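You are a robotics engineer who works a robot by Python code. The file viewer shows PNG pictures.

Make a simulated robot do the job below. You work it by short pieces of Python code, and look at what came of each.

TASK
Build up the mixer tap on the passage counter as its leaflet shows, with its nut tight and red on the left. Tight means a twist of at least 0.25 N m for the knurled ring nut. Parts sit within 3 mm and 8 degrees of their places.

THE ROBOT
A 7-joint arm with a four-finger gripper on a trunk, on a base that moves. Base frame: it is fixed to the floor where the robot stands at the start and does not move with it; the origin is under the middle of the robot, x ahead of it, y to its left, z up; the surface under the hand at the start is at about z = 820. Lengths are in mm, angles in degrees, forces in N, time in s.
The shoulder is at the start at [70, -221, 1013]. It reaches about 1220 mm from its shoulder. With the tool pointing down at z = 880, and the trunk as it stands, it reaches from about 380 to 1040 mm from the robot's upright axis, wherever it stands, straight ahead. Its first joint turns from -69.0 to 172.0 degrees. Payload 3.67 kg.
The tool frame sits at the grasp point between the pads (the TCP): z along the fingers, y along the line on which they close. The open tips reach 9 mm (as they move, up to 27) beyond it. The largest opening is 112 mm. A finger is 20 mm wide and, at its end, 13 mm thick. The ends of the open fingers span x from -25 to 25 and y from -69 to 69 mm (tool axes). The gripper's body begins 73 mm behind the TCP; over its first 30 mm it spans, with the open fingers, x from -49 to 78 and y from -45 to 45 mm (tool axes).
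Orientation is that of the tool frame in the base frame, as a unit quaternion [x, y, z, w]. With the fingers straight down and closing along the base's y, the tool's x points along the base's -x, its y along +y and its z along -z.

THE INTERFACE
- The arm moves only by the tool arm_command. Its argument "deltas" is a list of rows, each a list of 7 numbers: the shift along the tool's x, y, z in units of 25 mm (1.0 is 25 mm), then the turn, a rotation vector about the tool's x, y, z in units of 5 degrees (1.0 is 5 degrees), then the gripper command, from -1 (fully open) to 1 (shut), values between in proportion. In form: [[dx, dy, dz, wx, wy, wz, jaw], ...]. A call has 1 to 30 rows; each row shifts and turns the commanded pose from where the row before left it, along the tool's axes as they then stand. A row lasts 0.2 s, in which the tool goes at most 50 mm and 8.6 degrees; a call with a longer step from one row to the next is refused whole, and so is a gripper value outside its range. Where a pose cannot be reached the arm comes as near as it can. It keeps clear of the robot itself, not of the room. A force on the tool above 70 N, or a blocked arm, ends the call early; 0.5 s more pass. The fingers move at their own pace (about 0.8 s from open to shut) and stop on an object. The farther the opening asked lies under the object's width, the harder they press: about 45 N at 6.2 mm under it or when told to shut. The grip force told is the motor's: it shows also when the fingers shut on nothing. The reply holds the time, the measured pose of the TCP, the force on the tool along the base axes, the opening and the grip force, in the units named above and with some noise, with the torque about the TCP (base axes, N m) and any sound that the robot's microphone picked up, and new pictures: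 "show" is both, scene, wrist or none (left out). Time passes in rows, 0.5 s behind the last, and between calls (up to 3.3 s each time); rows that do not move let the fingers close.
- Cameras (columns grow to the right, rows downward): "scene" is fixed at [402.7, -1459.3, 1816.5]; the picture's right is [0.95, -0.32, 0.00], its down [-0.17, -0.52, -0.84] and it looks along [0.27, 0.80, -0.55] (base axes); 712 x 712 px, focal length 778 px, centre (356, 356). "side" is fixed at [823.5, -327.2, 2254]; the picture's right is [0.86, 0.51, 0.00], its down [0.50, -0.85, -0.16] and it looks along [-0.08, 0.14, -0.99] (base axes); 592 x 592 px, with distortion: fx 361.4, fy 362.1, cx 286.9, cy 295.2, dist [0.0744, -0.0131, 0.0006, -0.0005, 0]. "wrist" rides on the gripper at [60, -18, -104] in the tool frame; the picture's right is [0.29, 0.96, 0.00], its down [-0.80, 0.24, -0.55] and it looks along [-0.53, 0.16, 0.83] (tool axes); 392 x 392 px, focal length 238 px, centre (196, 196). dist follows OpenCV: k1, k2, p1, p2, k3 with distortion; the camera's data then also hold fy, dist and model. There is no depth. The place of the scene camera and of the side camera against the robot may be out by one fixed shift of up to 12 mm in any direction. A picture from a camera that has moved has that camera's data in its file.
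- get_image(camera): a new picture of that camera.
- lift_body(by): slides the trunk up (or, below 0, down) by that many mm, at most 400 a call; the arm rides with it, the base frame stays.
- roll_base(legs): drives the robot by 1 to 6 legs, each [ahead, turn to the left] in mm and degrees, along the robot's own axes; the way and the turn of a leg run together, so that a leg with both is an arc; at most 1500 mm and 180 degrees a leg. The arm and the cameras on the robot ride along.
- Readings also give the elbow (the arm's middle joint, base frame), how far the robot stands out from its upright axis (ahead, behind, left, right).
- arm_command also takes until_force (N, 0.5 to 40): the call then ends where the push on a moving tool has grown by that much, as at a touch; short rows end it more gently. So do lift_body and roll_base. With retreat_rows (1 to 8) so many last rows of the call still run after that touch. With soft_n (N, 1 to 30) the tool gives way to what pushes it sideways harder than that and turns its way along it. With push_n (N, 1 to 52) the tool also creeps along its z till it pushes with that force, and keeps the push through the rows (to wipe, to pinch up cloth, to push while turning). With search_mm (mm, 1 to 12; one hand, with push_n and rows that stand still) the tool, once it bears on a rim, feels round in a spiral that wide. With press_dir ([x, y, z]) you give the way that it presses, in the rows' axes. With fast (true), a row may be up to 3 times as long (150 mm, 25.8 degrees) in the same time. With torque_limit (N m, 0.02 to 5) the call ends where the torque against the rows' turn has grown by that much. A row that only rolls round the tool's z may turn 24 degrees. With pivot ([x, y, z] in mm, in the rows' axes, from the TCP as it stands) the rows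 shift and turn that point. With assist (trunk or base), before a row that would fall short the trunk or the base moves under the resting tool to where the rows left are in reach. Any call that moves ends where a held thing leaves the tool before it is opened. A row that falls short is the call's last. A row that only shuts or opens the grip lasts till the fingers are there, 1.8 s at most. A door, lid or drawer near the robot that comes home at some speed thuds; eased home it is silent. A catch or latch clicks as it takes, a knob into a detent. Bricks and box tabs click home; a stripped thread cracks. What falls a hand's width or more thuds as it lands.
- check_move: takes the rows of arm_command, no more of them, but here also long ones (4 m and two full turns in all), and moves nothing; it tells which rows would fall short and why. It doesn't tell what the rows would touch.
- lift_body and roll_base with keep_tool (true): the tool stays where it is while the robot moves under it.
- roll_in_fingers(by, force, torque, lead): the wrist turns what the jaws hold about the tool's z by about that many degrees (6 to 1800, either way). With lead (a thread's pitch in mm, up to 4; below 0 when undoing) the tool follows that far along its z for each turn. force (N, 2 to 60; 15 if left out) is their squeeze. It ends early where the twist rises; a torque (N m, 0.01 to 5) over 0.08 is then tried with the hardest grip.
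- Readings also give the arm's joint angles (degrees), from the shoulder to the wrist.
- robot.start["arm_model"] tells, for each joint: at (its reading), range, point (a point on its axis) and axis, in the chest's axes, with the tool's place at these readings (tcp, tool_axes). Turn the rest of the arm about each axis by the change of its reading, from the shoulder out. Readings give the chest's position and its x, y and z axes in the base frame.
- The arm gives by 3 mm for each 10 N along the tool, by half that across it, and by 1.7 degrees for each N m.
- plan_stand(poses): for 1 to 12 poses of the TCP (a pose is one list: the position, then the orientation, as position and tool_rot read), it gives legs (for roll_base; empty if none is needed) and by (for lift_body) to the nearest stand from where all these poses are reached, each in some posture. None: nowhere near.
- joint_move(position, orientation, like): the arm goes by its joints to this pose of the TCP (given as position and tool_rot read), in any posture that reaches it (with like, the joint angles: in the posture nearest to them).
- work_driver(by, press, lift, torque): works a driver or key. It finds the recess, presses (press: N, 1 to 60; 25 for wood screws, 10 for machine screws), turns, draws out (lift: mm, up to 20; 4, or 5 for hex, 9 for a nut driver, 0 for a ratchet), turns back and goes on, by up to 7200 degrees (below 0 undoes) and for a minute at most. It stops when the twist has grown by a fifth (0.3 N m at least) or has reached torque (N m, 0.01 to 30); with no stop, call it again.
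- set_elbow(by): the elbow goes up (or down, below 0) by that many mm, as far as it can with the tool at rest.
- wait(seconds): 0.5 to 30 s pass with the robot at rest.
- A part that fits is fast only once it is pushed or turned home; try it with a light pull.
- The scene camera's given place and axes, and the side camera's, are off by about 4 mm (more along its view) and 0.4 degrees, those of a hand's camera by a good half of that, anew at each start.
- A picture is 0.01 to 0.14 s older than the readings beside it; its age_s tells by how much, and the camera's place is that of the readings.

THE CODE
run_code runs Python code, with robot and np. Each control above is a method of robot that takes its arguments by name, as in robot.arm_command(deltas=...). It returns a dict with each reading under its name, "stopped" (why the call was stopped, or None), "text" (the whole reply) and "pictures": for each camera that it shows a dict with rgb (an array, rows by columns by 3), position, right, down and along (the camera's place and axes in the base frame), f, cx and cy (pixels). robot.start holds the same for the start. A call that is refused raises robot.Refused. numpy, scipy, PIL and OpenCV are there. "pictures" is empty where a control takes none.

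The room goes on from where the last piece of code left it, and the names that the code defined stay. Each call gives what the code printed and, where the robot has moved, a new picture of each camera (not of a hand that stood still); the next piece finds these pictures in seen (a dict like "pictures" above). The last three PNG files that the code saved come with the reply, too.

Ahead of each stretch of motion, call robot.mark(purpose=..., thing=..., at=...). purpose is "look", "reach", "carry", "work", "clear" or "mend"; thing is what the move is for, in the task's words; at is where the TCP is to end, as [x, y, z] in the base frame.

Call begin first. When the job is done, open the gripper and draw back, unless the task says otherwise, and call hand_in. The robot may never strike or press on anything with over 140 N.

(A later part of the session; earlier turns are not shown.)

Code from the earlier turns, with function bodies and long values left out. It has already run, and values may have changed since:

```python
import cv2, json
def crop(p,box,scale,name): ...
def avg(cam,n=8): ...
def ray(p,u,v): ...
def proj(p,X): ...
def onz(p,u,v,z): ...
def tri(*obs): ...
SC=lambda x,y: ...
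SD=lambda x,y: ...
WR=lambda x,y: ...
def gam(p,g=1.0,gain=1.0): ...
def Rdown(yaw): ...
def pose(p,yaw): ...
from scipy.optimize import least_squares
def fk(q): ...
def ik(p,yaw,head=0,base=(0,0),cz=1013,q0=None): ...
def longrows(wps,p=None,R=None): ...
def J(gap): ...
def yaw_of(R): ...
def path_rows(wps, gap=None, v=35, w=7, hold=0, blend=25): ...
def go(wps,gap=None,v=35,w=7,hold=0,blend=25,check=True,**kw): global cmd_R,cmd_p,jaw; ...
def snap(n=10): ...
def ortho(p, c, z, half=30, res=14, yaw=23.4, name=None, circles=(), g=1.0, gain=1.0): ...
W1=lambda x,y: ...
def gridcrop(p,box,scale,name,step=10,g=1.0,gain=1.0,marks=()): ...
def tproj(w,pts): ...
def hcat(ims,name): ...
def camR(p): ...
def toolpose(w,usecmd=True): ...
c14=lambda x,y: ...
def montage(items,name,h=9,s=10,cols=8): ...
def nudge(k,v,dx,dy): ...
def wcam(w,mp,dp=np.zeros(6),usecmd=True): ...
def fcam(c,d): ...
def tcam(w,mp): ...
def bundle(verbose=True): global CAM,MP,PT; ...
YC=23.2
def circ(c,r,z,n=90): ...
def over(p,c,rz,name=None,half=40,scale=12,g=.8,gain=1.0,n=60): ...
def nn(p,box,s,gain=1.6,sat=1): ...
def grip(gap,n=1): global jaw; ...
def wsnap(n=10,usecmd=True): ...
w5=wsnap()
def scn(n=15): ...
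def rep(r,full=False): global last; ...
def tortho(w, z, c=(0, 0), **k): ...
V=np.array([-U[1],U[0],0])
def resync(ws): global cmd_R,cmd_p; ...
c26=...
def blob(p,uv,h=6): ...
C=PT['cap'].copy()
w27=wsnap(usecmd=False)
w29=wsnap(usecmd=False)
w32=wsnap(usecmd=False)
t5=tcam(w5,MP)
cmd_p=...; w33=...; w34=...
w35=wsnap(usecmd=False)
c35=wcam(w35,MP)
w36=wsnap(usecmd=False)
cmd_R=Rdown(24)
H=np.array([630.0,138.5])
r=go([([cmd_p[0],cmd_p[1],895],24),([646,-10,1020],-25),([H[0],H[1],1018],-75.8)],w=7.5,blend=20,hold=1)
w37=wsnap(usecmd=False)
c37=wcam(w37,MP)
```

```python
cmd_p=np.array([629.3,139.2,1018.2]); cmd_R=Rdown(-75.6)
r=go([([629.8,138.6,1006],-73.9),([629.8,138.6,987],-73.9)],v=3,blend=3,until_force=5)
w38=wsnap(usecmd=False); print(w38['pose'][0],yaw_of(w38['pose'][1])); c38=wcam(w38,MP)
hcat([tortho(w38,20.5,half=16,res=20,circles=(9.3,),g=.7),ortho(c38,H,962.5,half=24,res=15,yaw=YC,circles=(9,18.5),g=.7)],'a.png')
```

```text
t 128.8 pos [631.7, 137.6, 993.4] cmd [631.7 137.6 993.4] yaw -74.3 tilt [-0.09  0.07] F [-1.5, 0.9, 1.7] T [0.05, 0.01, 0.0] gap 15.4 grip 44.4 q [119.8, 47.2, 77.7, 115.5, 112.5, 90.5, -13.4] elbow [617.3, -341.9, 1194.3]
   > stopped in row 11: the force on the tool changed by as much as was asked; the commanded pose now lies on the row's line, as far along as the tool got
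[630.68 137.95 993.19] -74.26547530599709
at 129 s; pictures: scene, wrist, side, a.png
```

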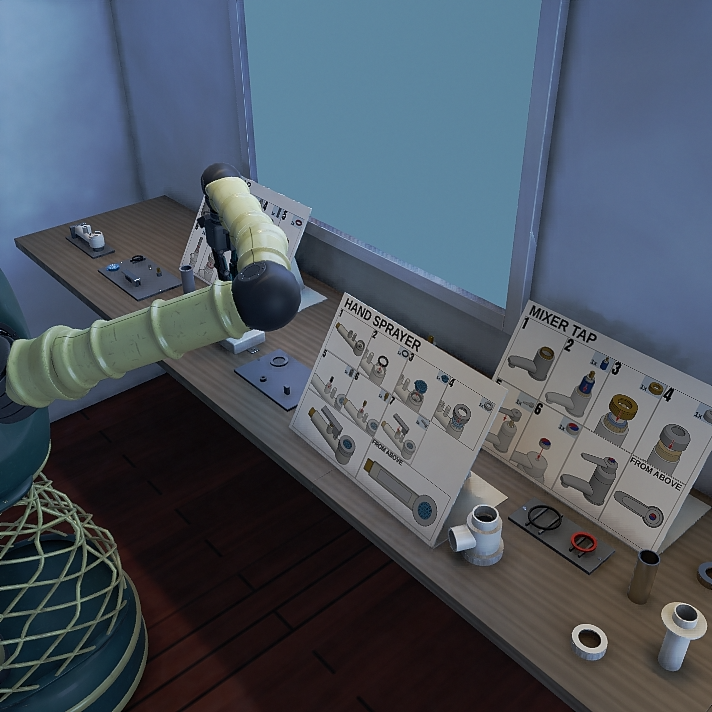

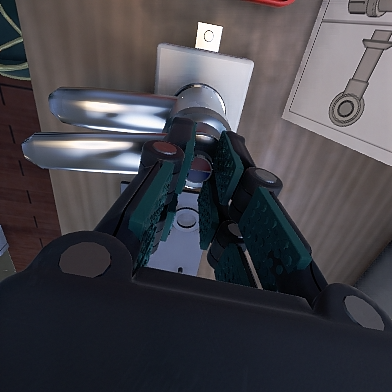

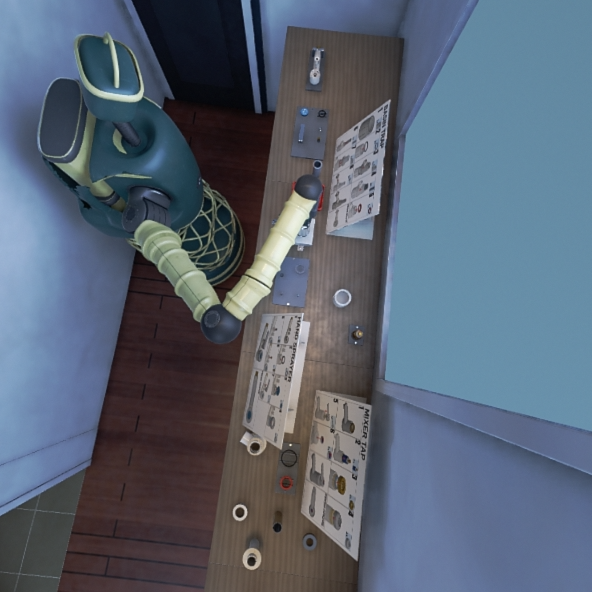

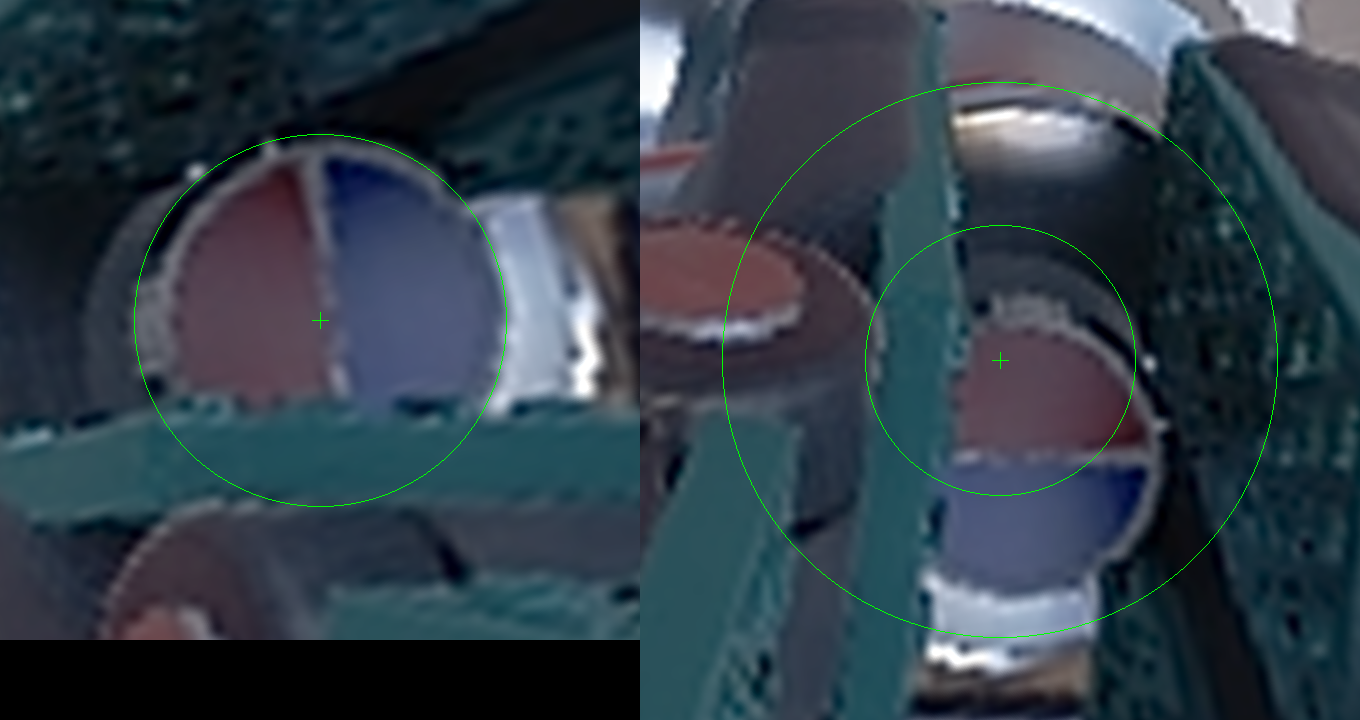

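```python
robot.mark(purpose='work',thing='red and blue cap',at=[H[0],H[1],991])
r=robot.arm_command(deltas=[[0,0,0,0,0,0,1]]*5,push_n=18,search_mm=1.5); rep(r)
w39=wsnap(usecmd=False); print(w39['pose'][0],yaw_of(w39['pose'][1])); c39=wcam(w39,MP)
hcat([tortho(w39,20.5,half=16,res=20,circles=(9.3,),g=.7),ortho(c39,H,962.5,half=24,res=15,yaw=YC,circles=(9,18.5),g=.7)],'a.png')
```

```text
t 145.7 pos [629.5, 138.9, 991.9] cmd [631.7 137.6 993.4] yaw -73.2 tilt [0.32 0.05] F [-0.6, -0.7, 9.9] T [-0.05, 0.02, 0.0] gap 15.4 grip 45.1 q [121.5, 46.8, 75.7, 115.8, 112.7, 89.2, -14.7] elbow [614.8, -342.4, 1201.9]
   > mean force: [0.0, 1.23, 7.92]
   > the tool went since the first touch: [-0.2, 0.5, -0.1]
[629.06 138.63 991.57] -73.15204848651092
at 146 s; pictures: scene, wrist, side, a.png
```

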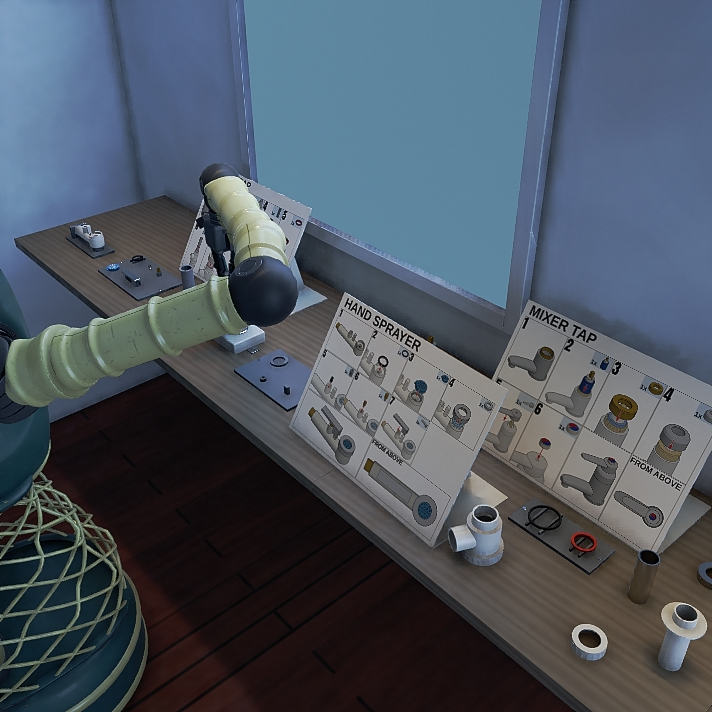

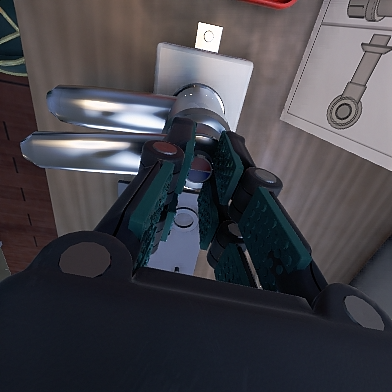

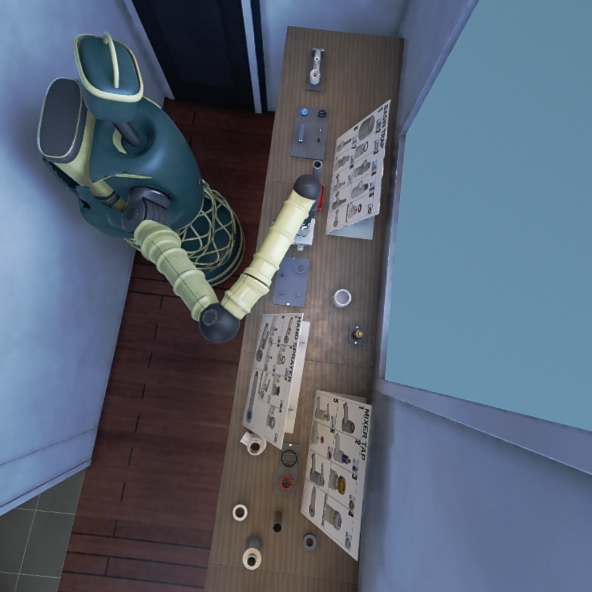

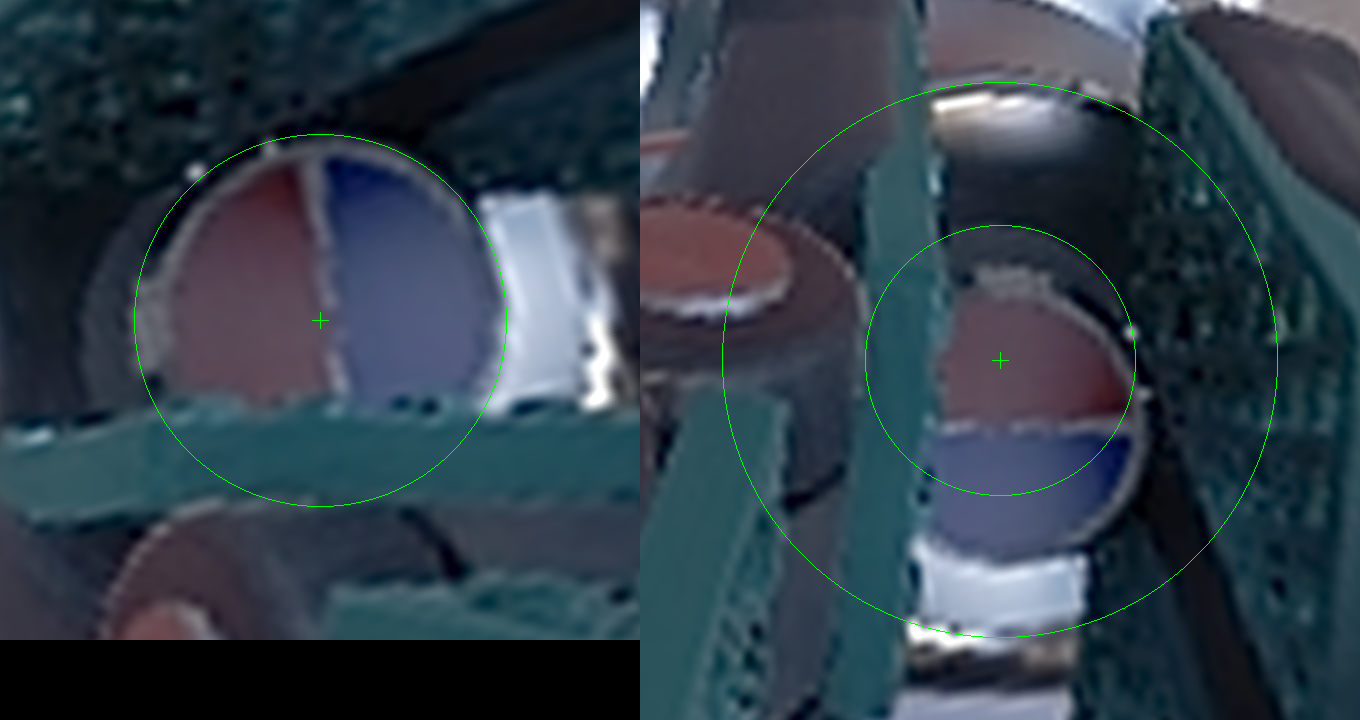

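```python
r=robot.arm_command(deltas=[[0,0,0,0,0,0,1]]*6,push_n=22); rep(r)
w40=wsnap(usecmd=False); print(w40['pose'][0],yaw_of(w40['pose'][1])); c40=wcam(w40,MP)
hcat([tortho(w40,20.5,half=16,res=20,circles=(9.3,),g=.7),ortho(c40,H,962.5,half=24,res=15,yaw=YC,circles=(9,18.5),g=.7)],'a.png')
```

```text
t 147.0 pos [629.9, 139.0, 991.5] cmd [631.7 137.6 993.4] yaw -74.2 tilt [0.05 0.25] F [0.0, -3.1, 20.9] T [-0.19, 0.04, 0.07] gap 15.4 grip 44.5 q [121.5, 46.8, 75.5, 115.6, 112.9, 89.1, -14.0] elbow [611.6, -343.3, 1205.6]
   > mean force: [-0.54, -2.35, 19.26]
[629.49 138.83 991.83] -74.13375901425333
at 147 s; pictures: scene, wrist, side, a.png
```

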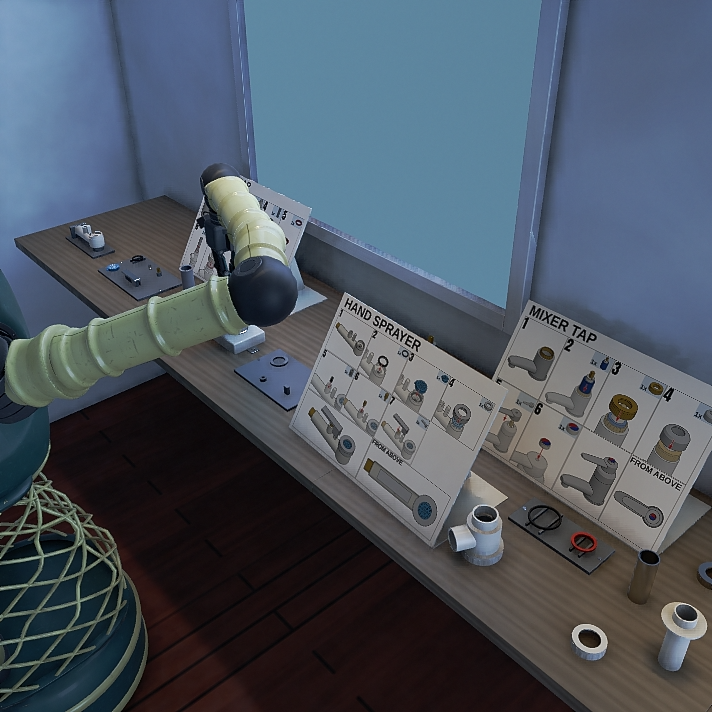

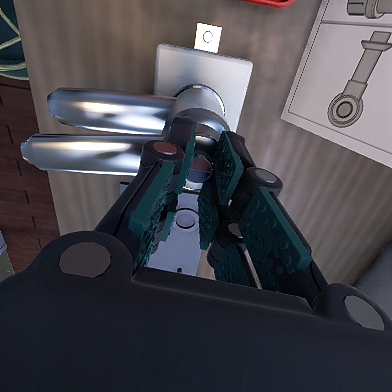

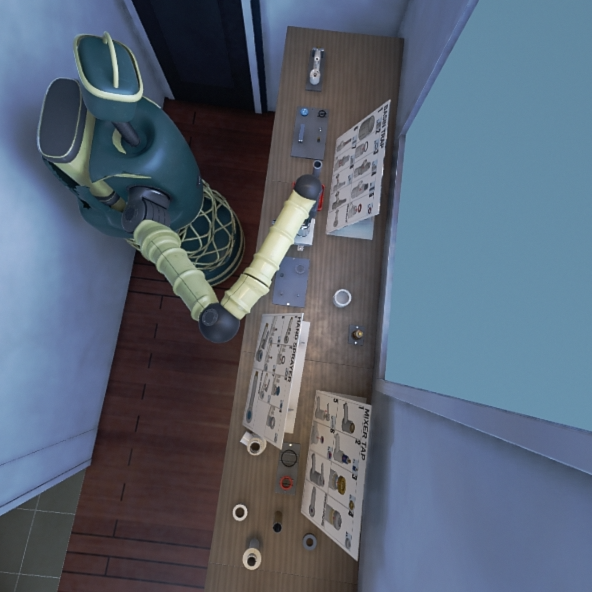

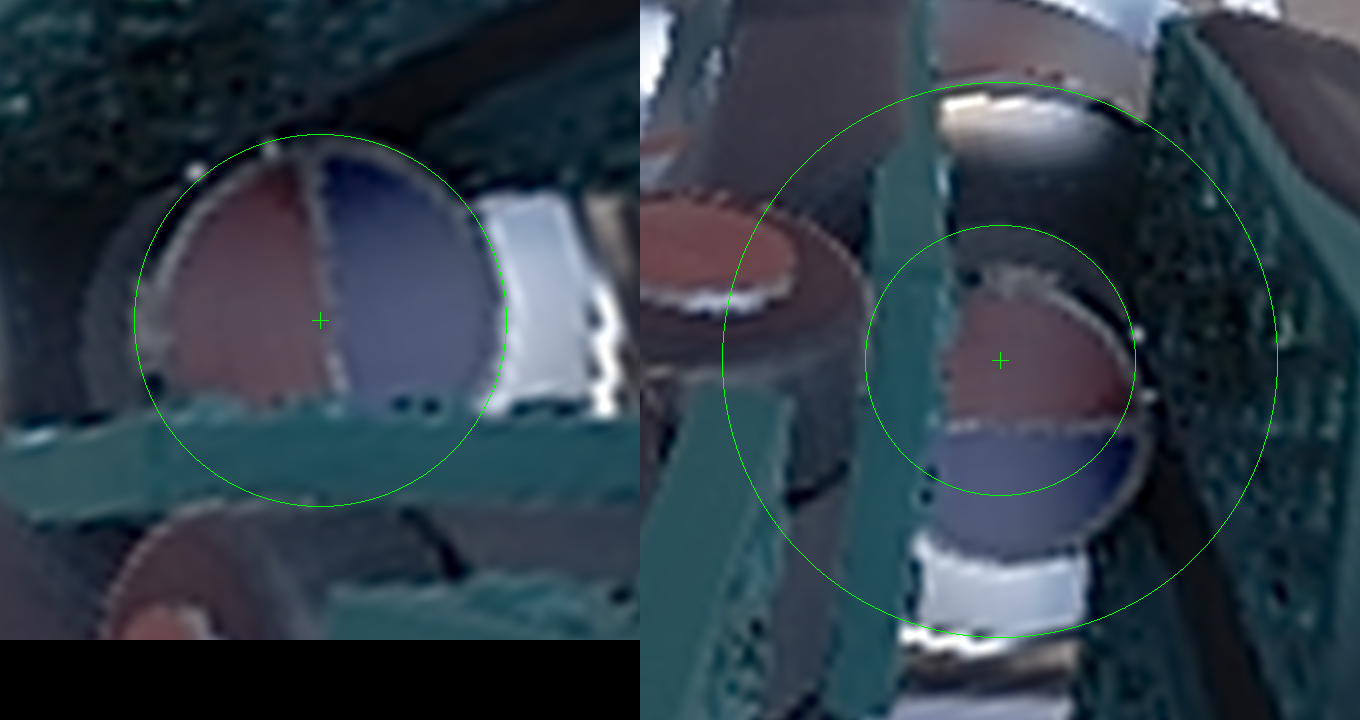

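```python
r=robot.arm_command(deltas=[[0,0,-10.0/25/3,0,0,0,1]]*3+[[0,0,0,0,0,0,1]]*3); rep(r)
w41=wsnap(usecmd=False); print(w41['pose'][0],yaw_of(w41['pose'][1])); c41=wcam(w41,MP)
hcat([tortho(w,20.5,half=26,res=11,circles=(9.3,),g=.7) for w in (w38,w40,w41)],'a.png')
```

```text
t 148.3 pos [630.7, 138.8, 992.8] cmd [631.7 137.6 993.4] yaw -74.2 tilt [-0.27  0.21] F [-1.6, -1.9, 0.6] T [-0.02, 0.04, 0.02] gap 15.4 grip 45.2 q [121.6, 46.9, 75.5, 115.5, 113.2, 89.1, -14.0] elbow [612.4, -341.1, 1205.6]
   > mean force: [-2.13, -1.13, 0.55]
[629.85 138.76 992.75] -74.14654291372078
at 148 s; pictures: scene, wrist, side, a.png
```

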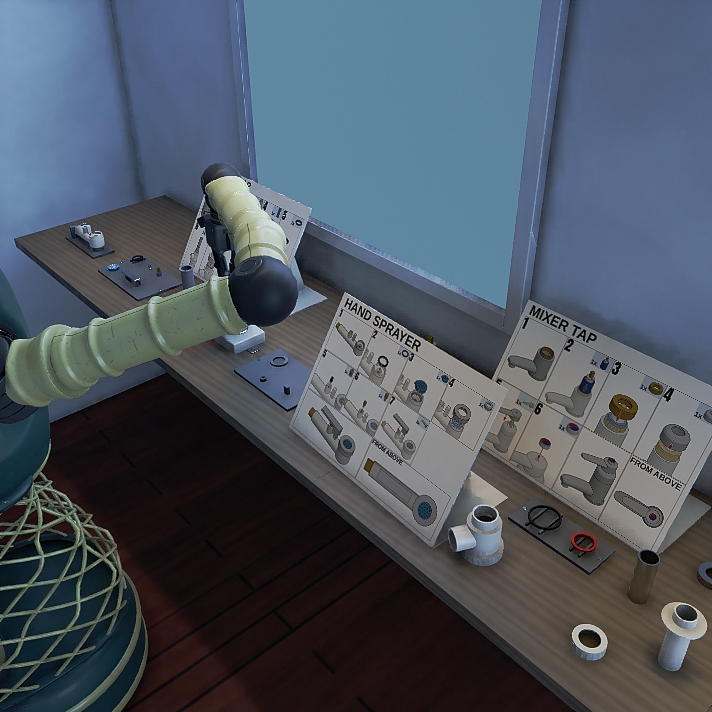

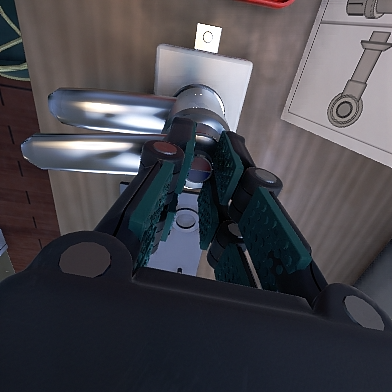

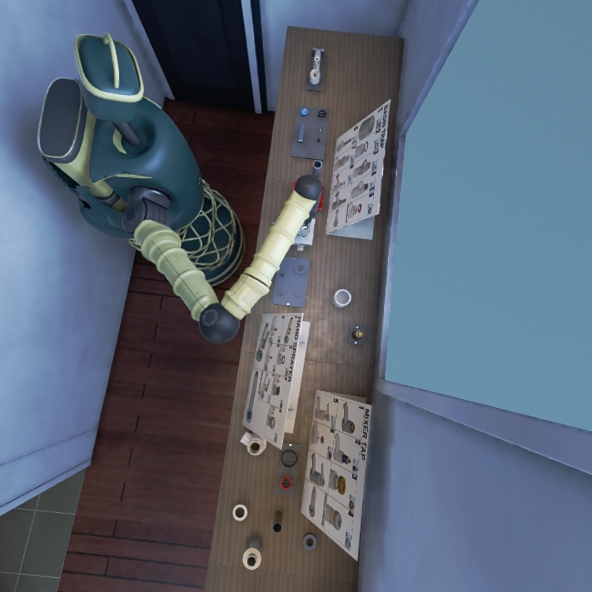

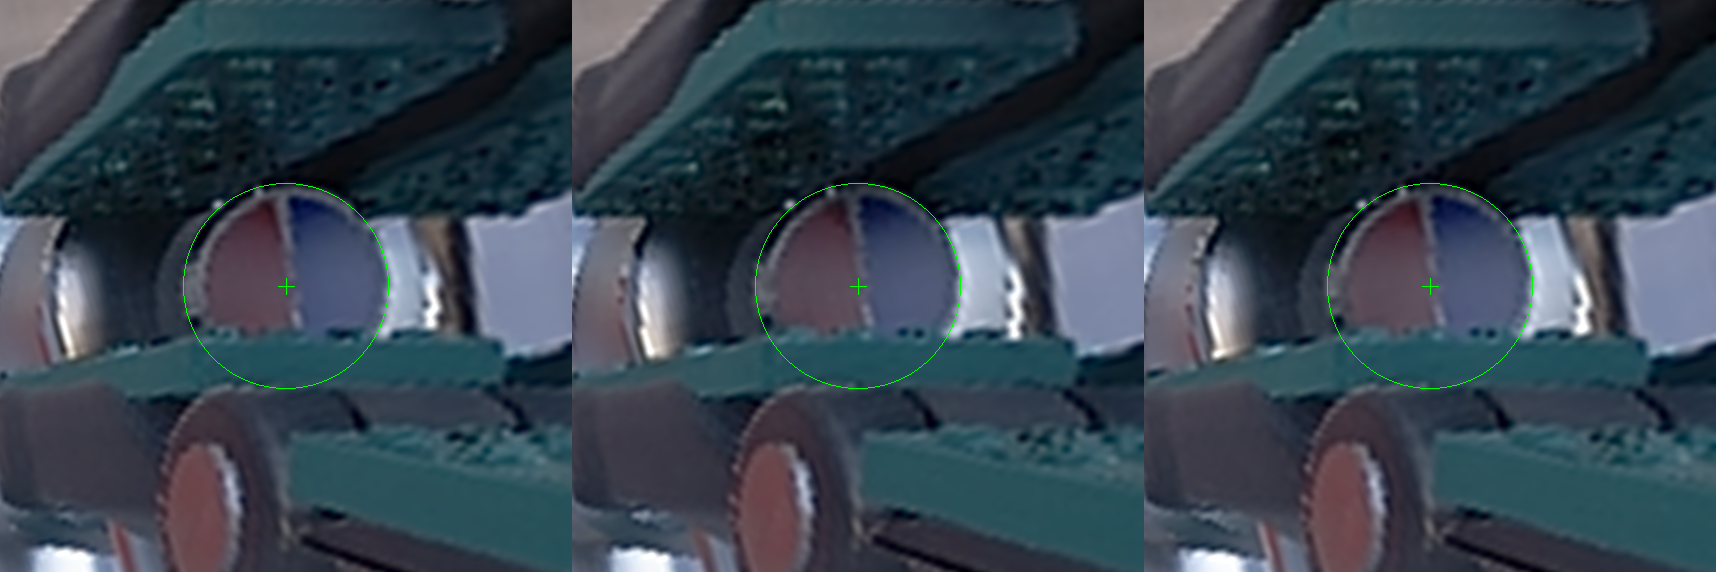

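```python
resync([w41]); print(cmd_p,cmd_R.apply([0,0,1])*57.3)
robot.mark(purpose='mend',thing='red and blue cap',at=[629.4,138.5,1004])
r=go([([629.5,138.55,995],-74),([629.4,138.5,1004],-74)],v=3,blend=1,until_force=4)
w42=wsnap(usecmd=False); print(w42['pose'][0],yaw_of(w42['pose'][1])); c42=wcam(w42,MP)
hcat([tortho(w42,20.5,half=16,res=20,circles=(9.3,),g=.7),ortho(c42,H,962.5,half=24,res=15,yaw=YC,circles=(9,18.5),g=.7)],'a.png')
montage([(k,w42,proj(c42,PT[k])[0]) for k in ('screwL','tabLc','tabLc2','leafc')],'b.png',h=12,s=10,cols=4)
crop(scn(),(245,350,305,405),16,'c.png')
```

```text
[629.85 138.76 992.75] [ -0.32   0.23 -57.3 ]
t 150.6 pos [630.8, 138.5, 1002.6] cmd [ 629.4  138.5 1004. ] yaw -74.2 tilt [0.3  0.21] F [-0.2, -0.2, -0.7] T [-0.01, -0.02, -0.01] gap 15.4 grip 45.0 q [122.4, 46.7, 75.6, 115.2, 113.6, 89.7, -14.1] elbow [610.3, -342.9, 1211.8]
[ 630.58  138.63 1001.99] -74.1703961576691
at 151 s; pictures: scene, wrist, side, a.png, b.png, c.png
```

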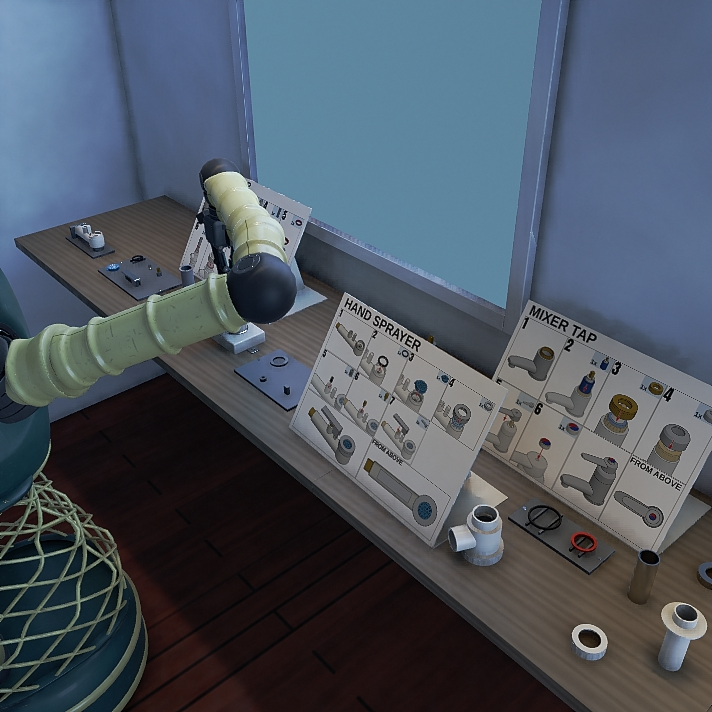

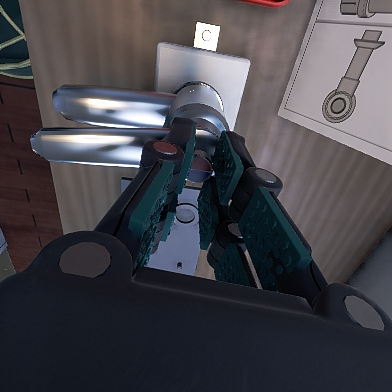

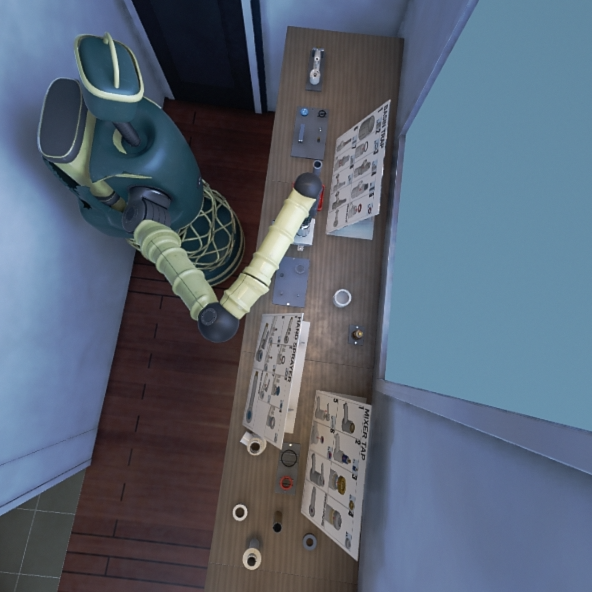

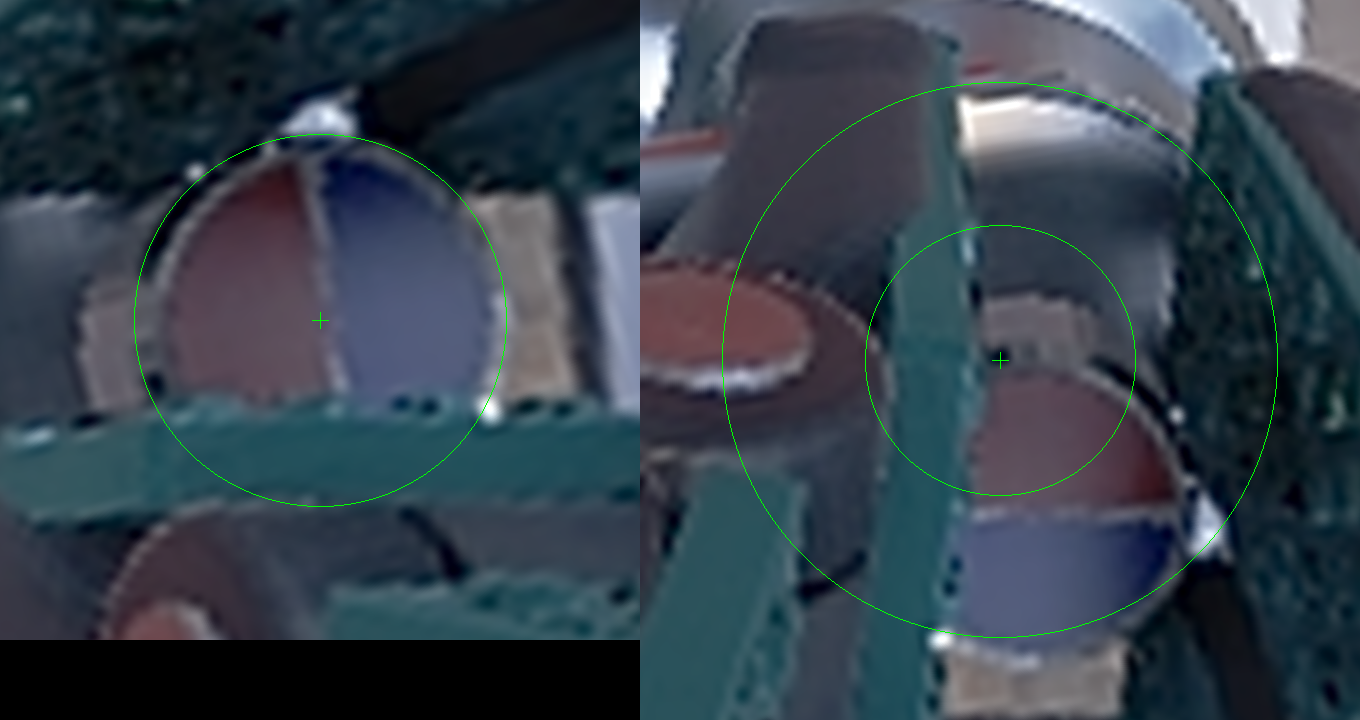

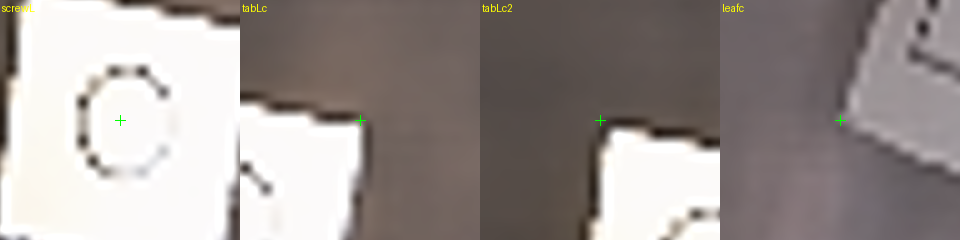

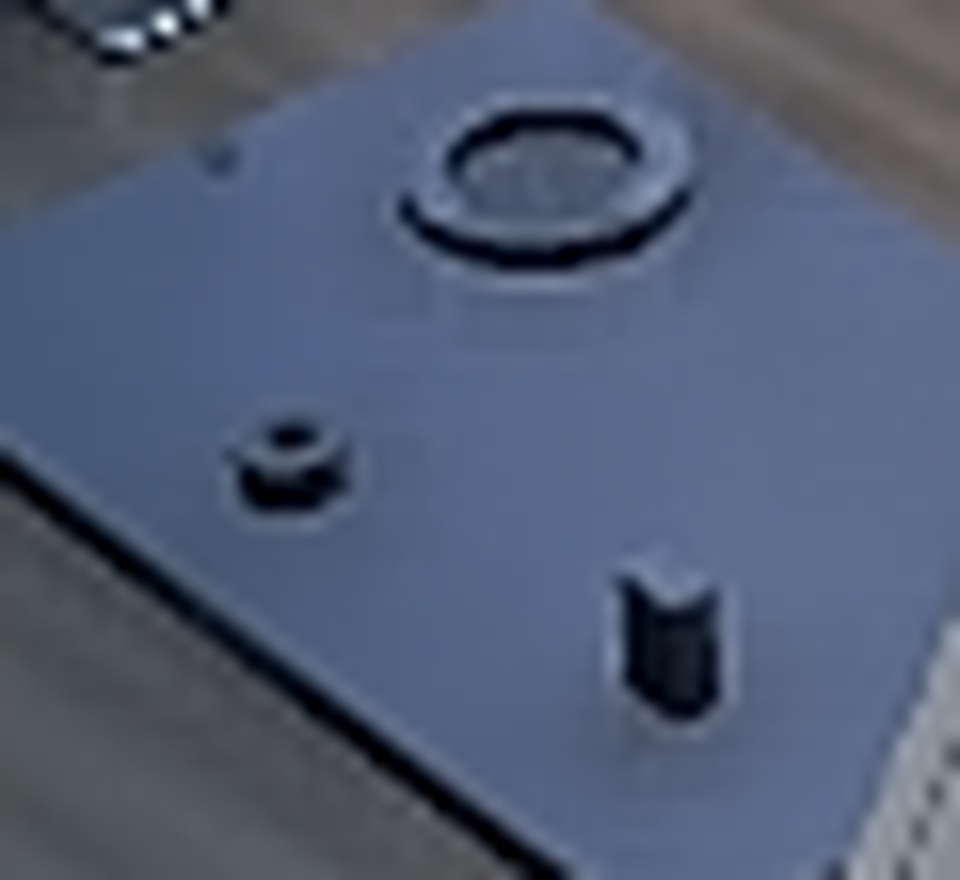

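```python
def gray(p): return cv2.cvtColor(p['rgb'],cv2.COLOR_RGB2GRAY)
ref=w39; cr=wcam(w39,MP)
LP0=PT['leafc']; top=tri((CAM['sc'],312,208),(CAM['sd'],*SD(745,262)[1:]))[0]; ln=np.cross(V,top-LP0); ln/=np.linalg.norm(ln)
def feats(poly,n):
    m=np.zeros((392,392),np.uint8); cv2.fillPoly(m,[np.array(poly)],255)
    f=cv2.goodFeaturesToTrack(gray(ref),n,0.03,4,mask=m); return f[:,0]
P2=[];P3=[]
for uv in feats([(318,8),(385,8),(385,150),(284,118)],25):
    o,d=ray(cr,*(uv+.5)); P2.append(uv); P3.append(o+d*((LP0-o)@ln)/(d@ln))
for poly,n,z in (([(192,18),(228,18),(228,45),(192,42)],5,822.5),([(152,38),(166,38),(166,52),(152,52)],1,848),([(246,52),(260,52),(260,66),(246,66)],1,848),([(176,204),(197,204),(197,230),(176,230)],3,829),([(171,263),(185,263),(185,273),(171,273)],1,835),([(16,132),(36,130),(36,168),(16,166)],4,977),([(42,88),(58,88),(58,120),(42,120)],3,895)):
    for uv in feats(poly,n): P2.append(uv); P3.append(onz(cr,*(uv+.5),z))
P2=np.array(P2,np.float32);P3=np.array(P3)
def register(w):
    g0=(proj(wcam(w,MP),P3)-.5).astype(np.float32)
    q,st,er=cv2.calcOpticalFlowPyrLK(gray(ref),gray(w),P2,g0.copy(),winSize=(9,9),maxLevel=0,flags=cv2.OPTFLOW_USE_INITIAL_FLOW)
    ok=st[:,0]>0
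    s=least_squares(lambda d:np.r_[((proj(wcam(w,MP,d),P3)-.5-q)[ok]/0.15).ravel(),d/[1,1,1,.2,.2,.2]],np.zeros(6),loss='soft_l1')
    p,R=wcam(w,MP,s.x)['pose']; return p,R,np.median(np.abs(s.fun))
for n in ('w37','w38','w39','w40','w41','w42'):
    p,R,e=register(globals()[n]); print(n,'tcp',p,'peg',p+R.apply([0,0,31]),'tilt',R.apply([0,0,1])[:2]*57.3,'yaw %.1f'%yaw_of(R),round(e,2))
hcat([tortho(w,10.5,c=(1,0),half=7,res=36,g=.6) for w in (w27,w29,w33)],'a.png')
```

```text
w37 tcp [ 628.99  138.64 1017.51] peg [628.86 138.65 986.51] tilt [-0.23  0.01] yaw -75.5 0.87
w38 tcp [629.35 137.92 991.67] peg [629.3  137.97 960.67] tilt [-0.09  0.08] yaw -74.2 0.53
w39 tcp [629.06 138.63 991.57] peg [629.25 138.68 960.57] tilt [0.35 0.09] yaw -73.2 0.0
w40 tcp [629.29 138.47 991.17] peg [629.35 138.6  960.17] tilt [0.1  0.25] yaw -74.0 0.49
w41 tcp [629.66 138.59 991.8 ] peg [629.62 138.74 960.8 ] tilt [-0.09  0.27] yaw -74.1 0.41
w42 tcp [ 629.74  138.34 1001.3 ] peg [629.93 138.41 970.3 ] tilt [0.36 0.13] yaw -74.1 0.69
at 151 s; pictures: a.png
```

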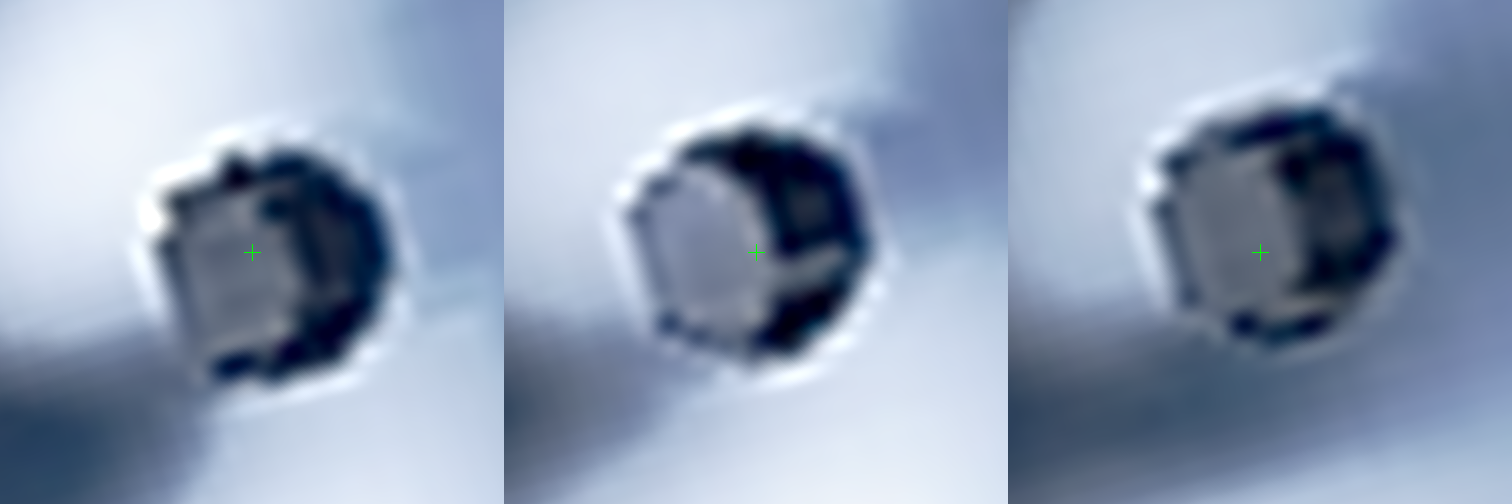

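```python
p,R,e=register(w42); cmd_p=p.copy(); cmd_R=Rdown(-74.1)
robot.mark(purpose='work',thing='red and blue cap',at=[629.2,138.35,991])
r=go([([629.2,138.35,998.5],-74),([629.2,138.35,986],-74)],v=3,blend=1,until_force=6)
w43=wsnap(usecmd=False)
def where(w):
    p,R,e=register(w); print('tcp',p,'peg',p+R.apply([0,0,31]),'tilt',R.apply([0,0,1])[:2]*57.3,'yaw %.1f'%yaw_of(R),round(e,2)); return p
p=where(w43)
if p[2]<993:
    r=robot.arm_command(deltas=[[0,0,0,0,0,0,1]]*7,push_n=34,soft_n=2); rep(r)
    w44=wsnap(usecmd=False); where(w44)
    hcat([tortho(w,20.5,half=26,res=11,circles=(9.3,),g=.7) for w in (w40,w43,w44)],'a.png')
```

```text
t 152.3 pos [628.3, 139.3, 993.2] cmd [628.3 139.3 993.2] yaw -73.7 tilt [ 0.14 -0.39] F [-0.1, 0.8, 2.0] T [0.02, -0.01, -0.01] gap 15.4 grip 45.4 q [121.9, 46.6, 75.1, 115.5, 113.2, 89.4, -14.4] elbow [612.3, -342.5, 1207.8]
   > stopped in row 6: the force on the tool changed by as much as was asked; the commanded pose now lies on the row's line, as far along as the tool got
tcp [629.09 138.02 991.69] peg [629.22 137.89 960.69] tilt [ 0.25 -0.24] yaw -73.6 0.65
t 154.2 pos [629.4, 139.0, 991.0] cmd [628.3 139.3 993.2] yaw -73.6 tilt [0.16 0.02] F [3.3, 0.3, 35.9] T [0.02, 0.16, 0.02] gap 15.4 grip 44.8 q [121.8, 46.7, 75.0, 115.6, 113.0, 88.9, -14.5] elbow [612.2, -341.6, 1207.7]
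   > mean force: [1.49, -0.81, 27.18]
tcp [629.21 138.22 991.24] peg [629.31 138.22 960.24] tilt [ 0.2 -0. ] yaw -73.6 0.45
at 154 s; pictures: scene, wrist, side, a.png
```

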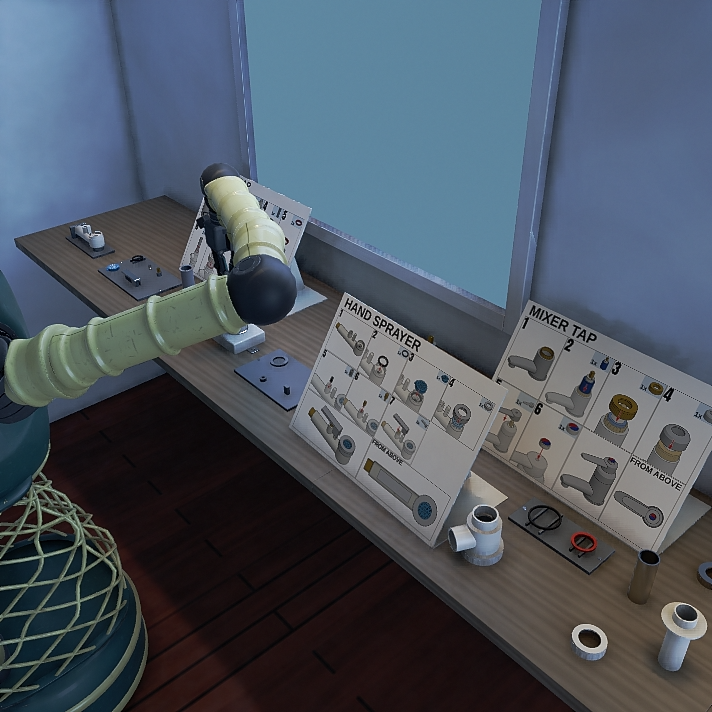

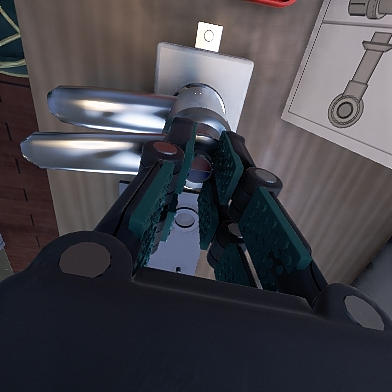

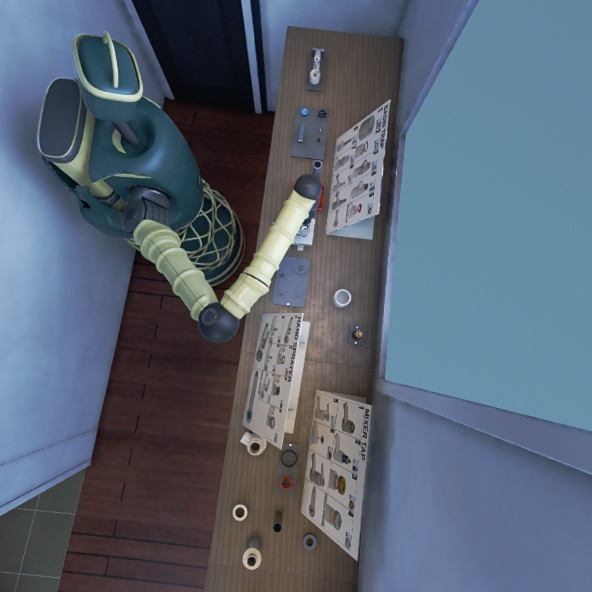

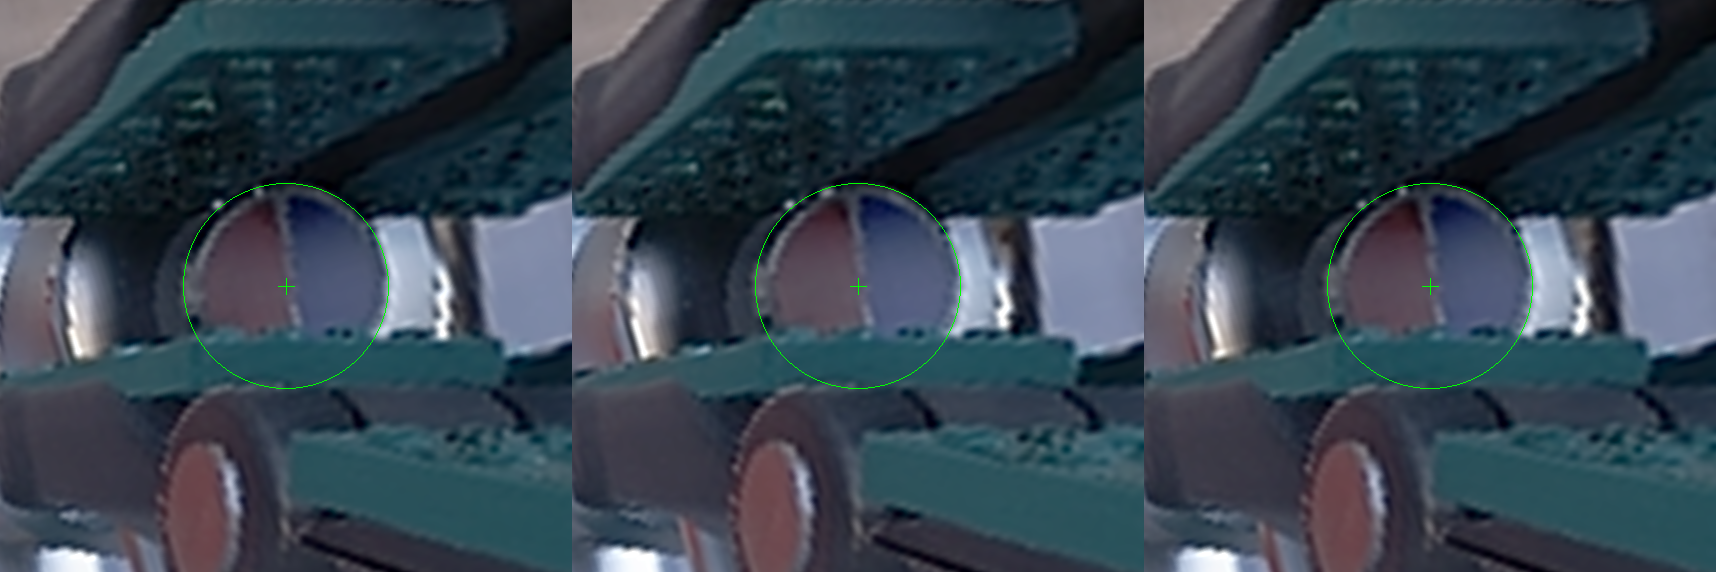

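```python
r=robot.arm_command(deltas=[[0,0,-14.0/25/4,0,0,0,1]]*4+[[0,0,0,0,0,0,1]]*3); rep(r)
w45=wsnap(usecmd=False); where(w45)
d=(r['contact_force'][2]+0.7+2.0)*0.48
if d>0.4:
    r=robot.arm_command(deltas=[[0,0,-d/25/2,0,0,0,1]]*2+[[0,0,0,0,0,0,1]]*3); rep(r)
w46=wsnap(usecmd=False); where(w46); print(d)
hcat([tortho(w,20.5,half=26,res=11,circles=(9.3,),g=.7) for w in (w44,w45,w46)],'a.png')
```

```text
t 155.6 pos [630.1, 139.0, 993.1] cmd [628.3 139.3 993.2] yaw -73.6 tilt [-0.14 -0.18] F [-0.9, 1.6, 3.2] T [0.03, 0.02, -0.03] gap 15.4 grip 45.1 q [122.2, 46.6, 74.8, 115.5, 113.3, 89.1, -14.5] elbow [614.6, -340.4, 1210.0]
   > mean force: [-0.81, 1.21, 3.47]
tcp [629.56 138.24 991.65] peg [629.63 138.12 960.65] tilt [ 0.13 -0.23] yaw -73.6 0.53
t 156.7 pos [630.1, 138.7, 993.7] cmd [628.3 139.3 993.2] yaw -73.6 tilt [-0.14 -0.18] F [-1.2, 1.2, -0.6] T [0.01, 0.04, 0.04] gap 15.4 grip 44.9 q [122.3, 46.6, 74.8, 115.5, 113.4, 89.2, -14.6] elbow [609.8, -342.1, 1211.2]
   > mean force: [-1.41, 0.95, -0.31]
tcp [629.54 138.06 992.66] peg [629.58 137.94 961.66] tilt [ 0.07 -0.23] yaw -73.6 0.7
2.832
at 157 s; pictures: scene, wrist, side, a.png
```

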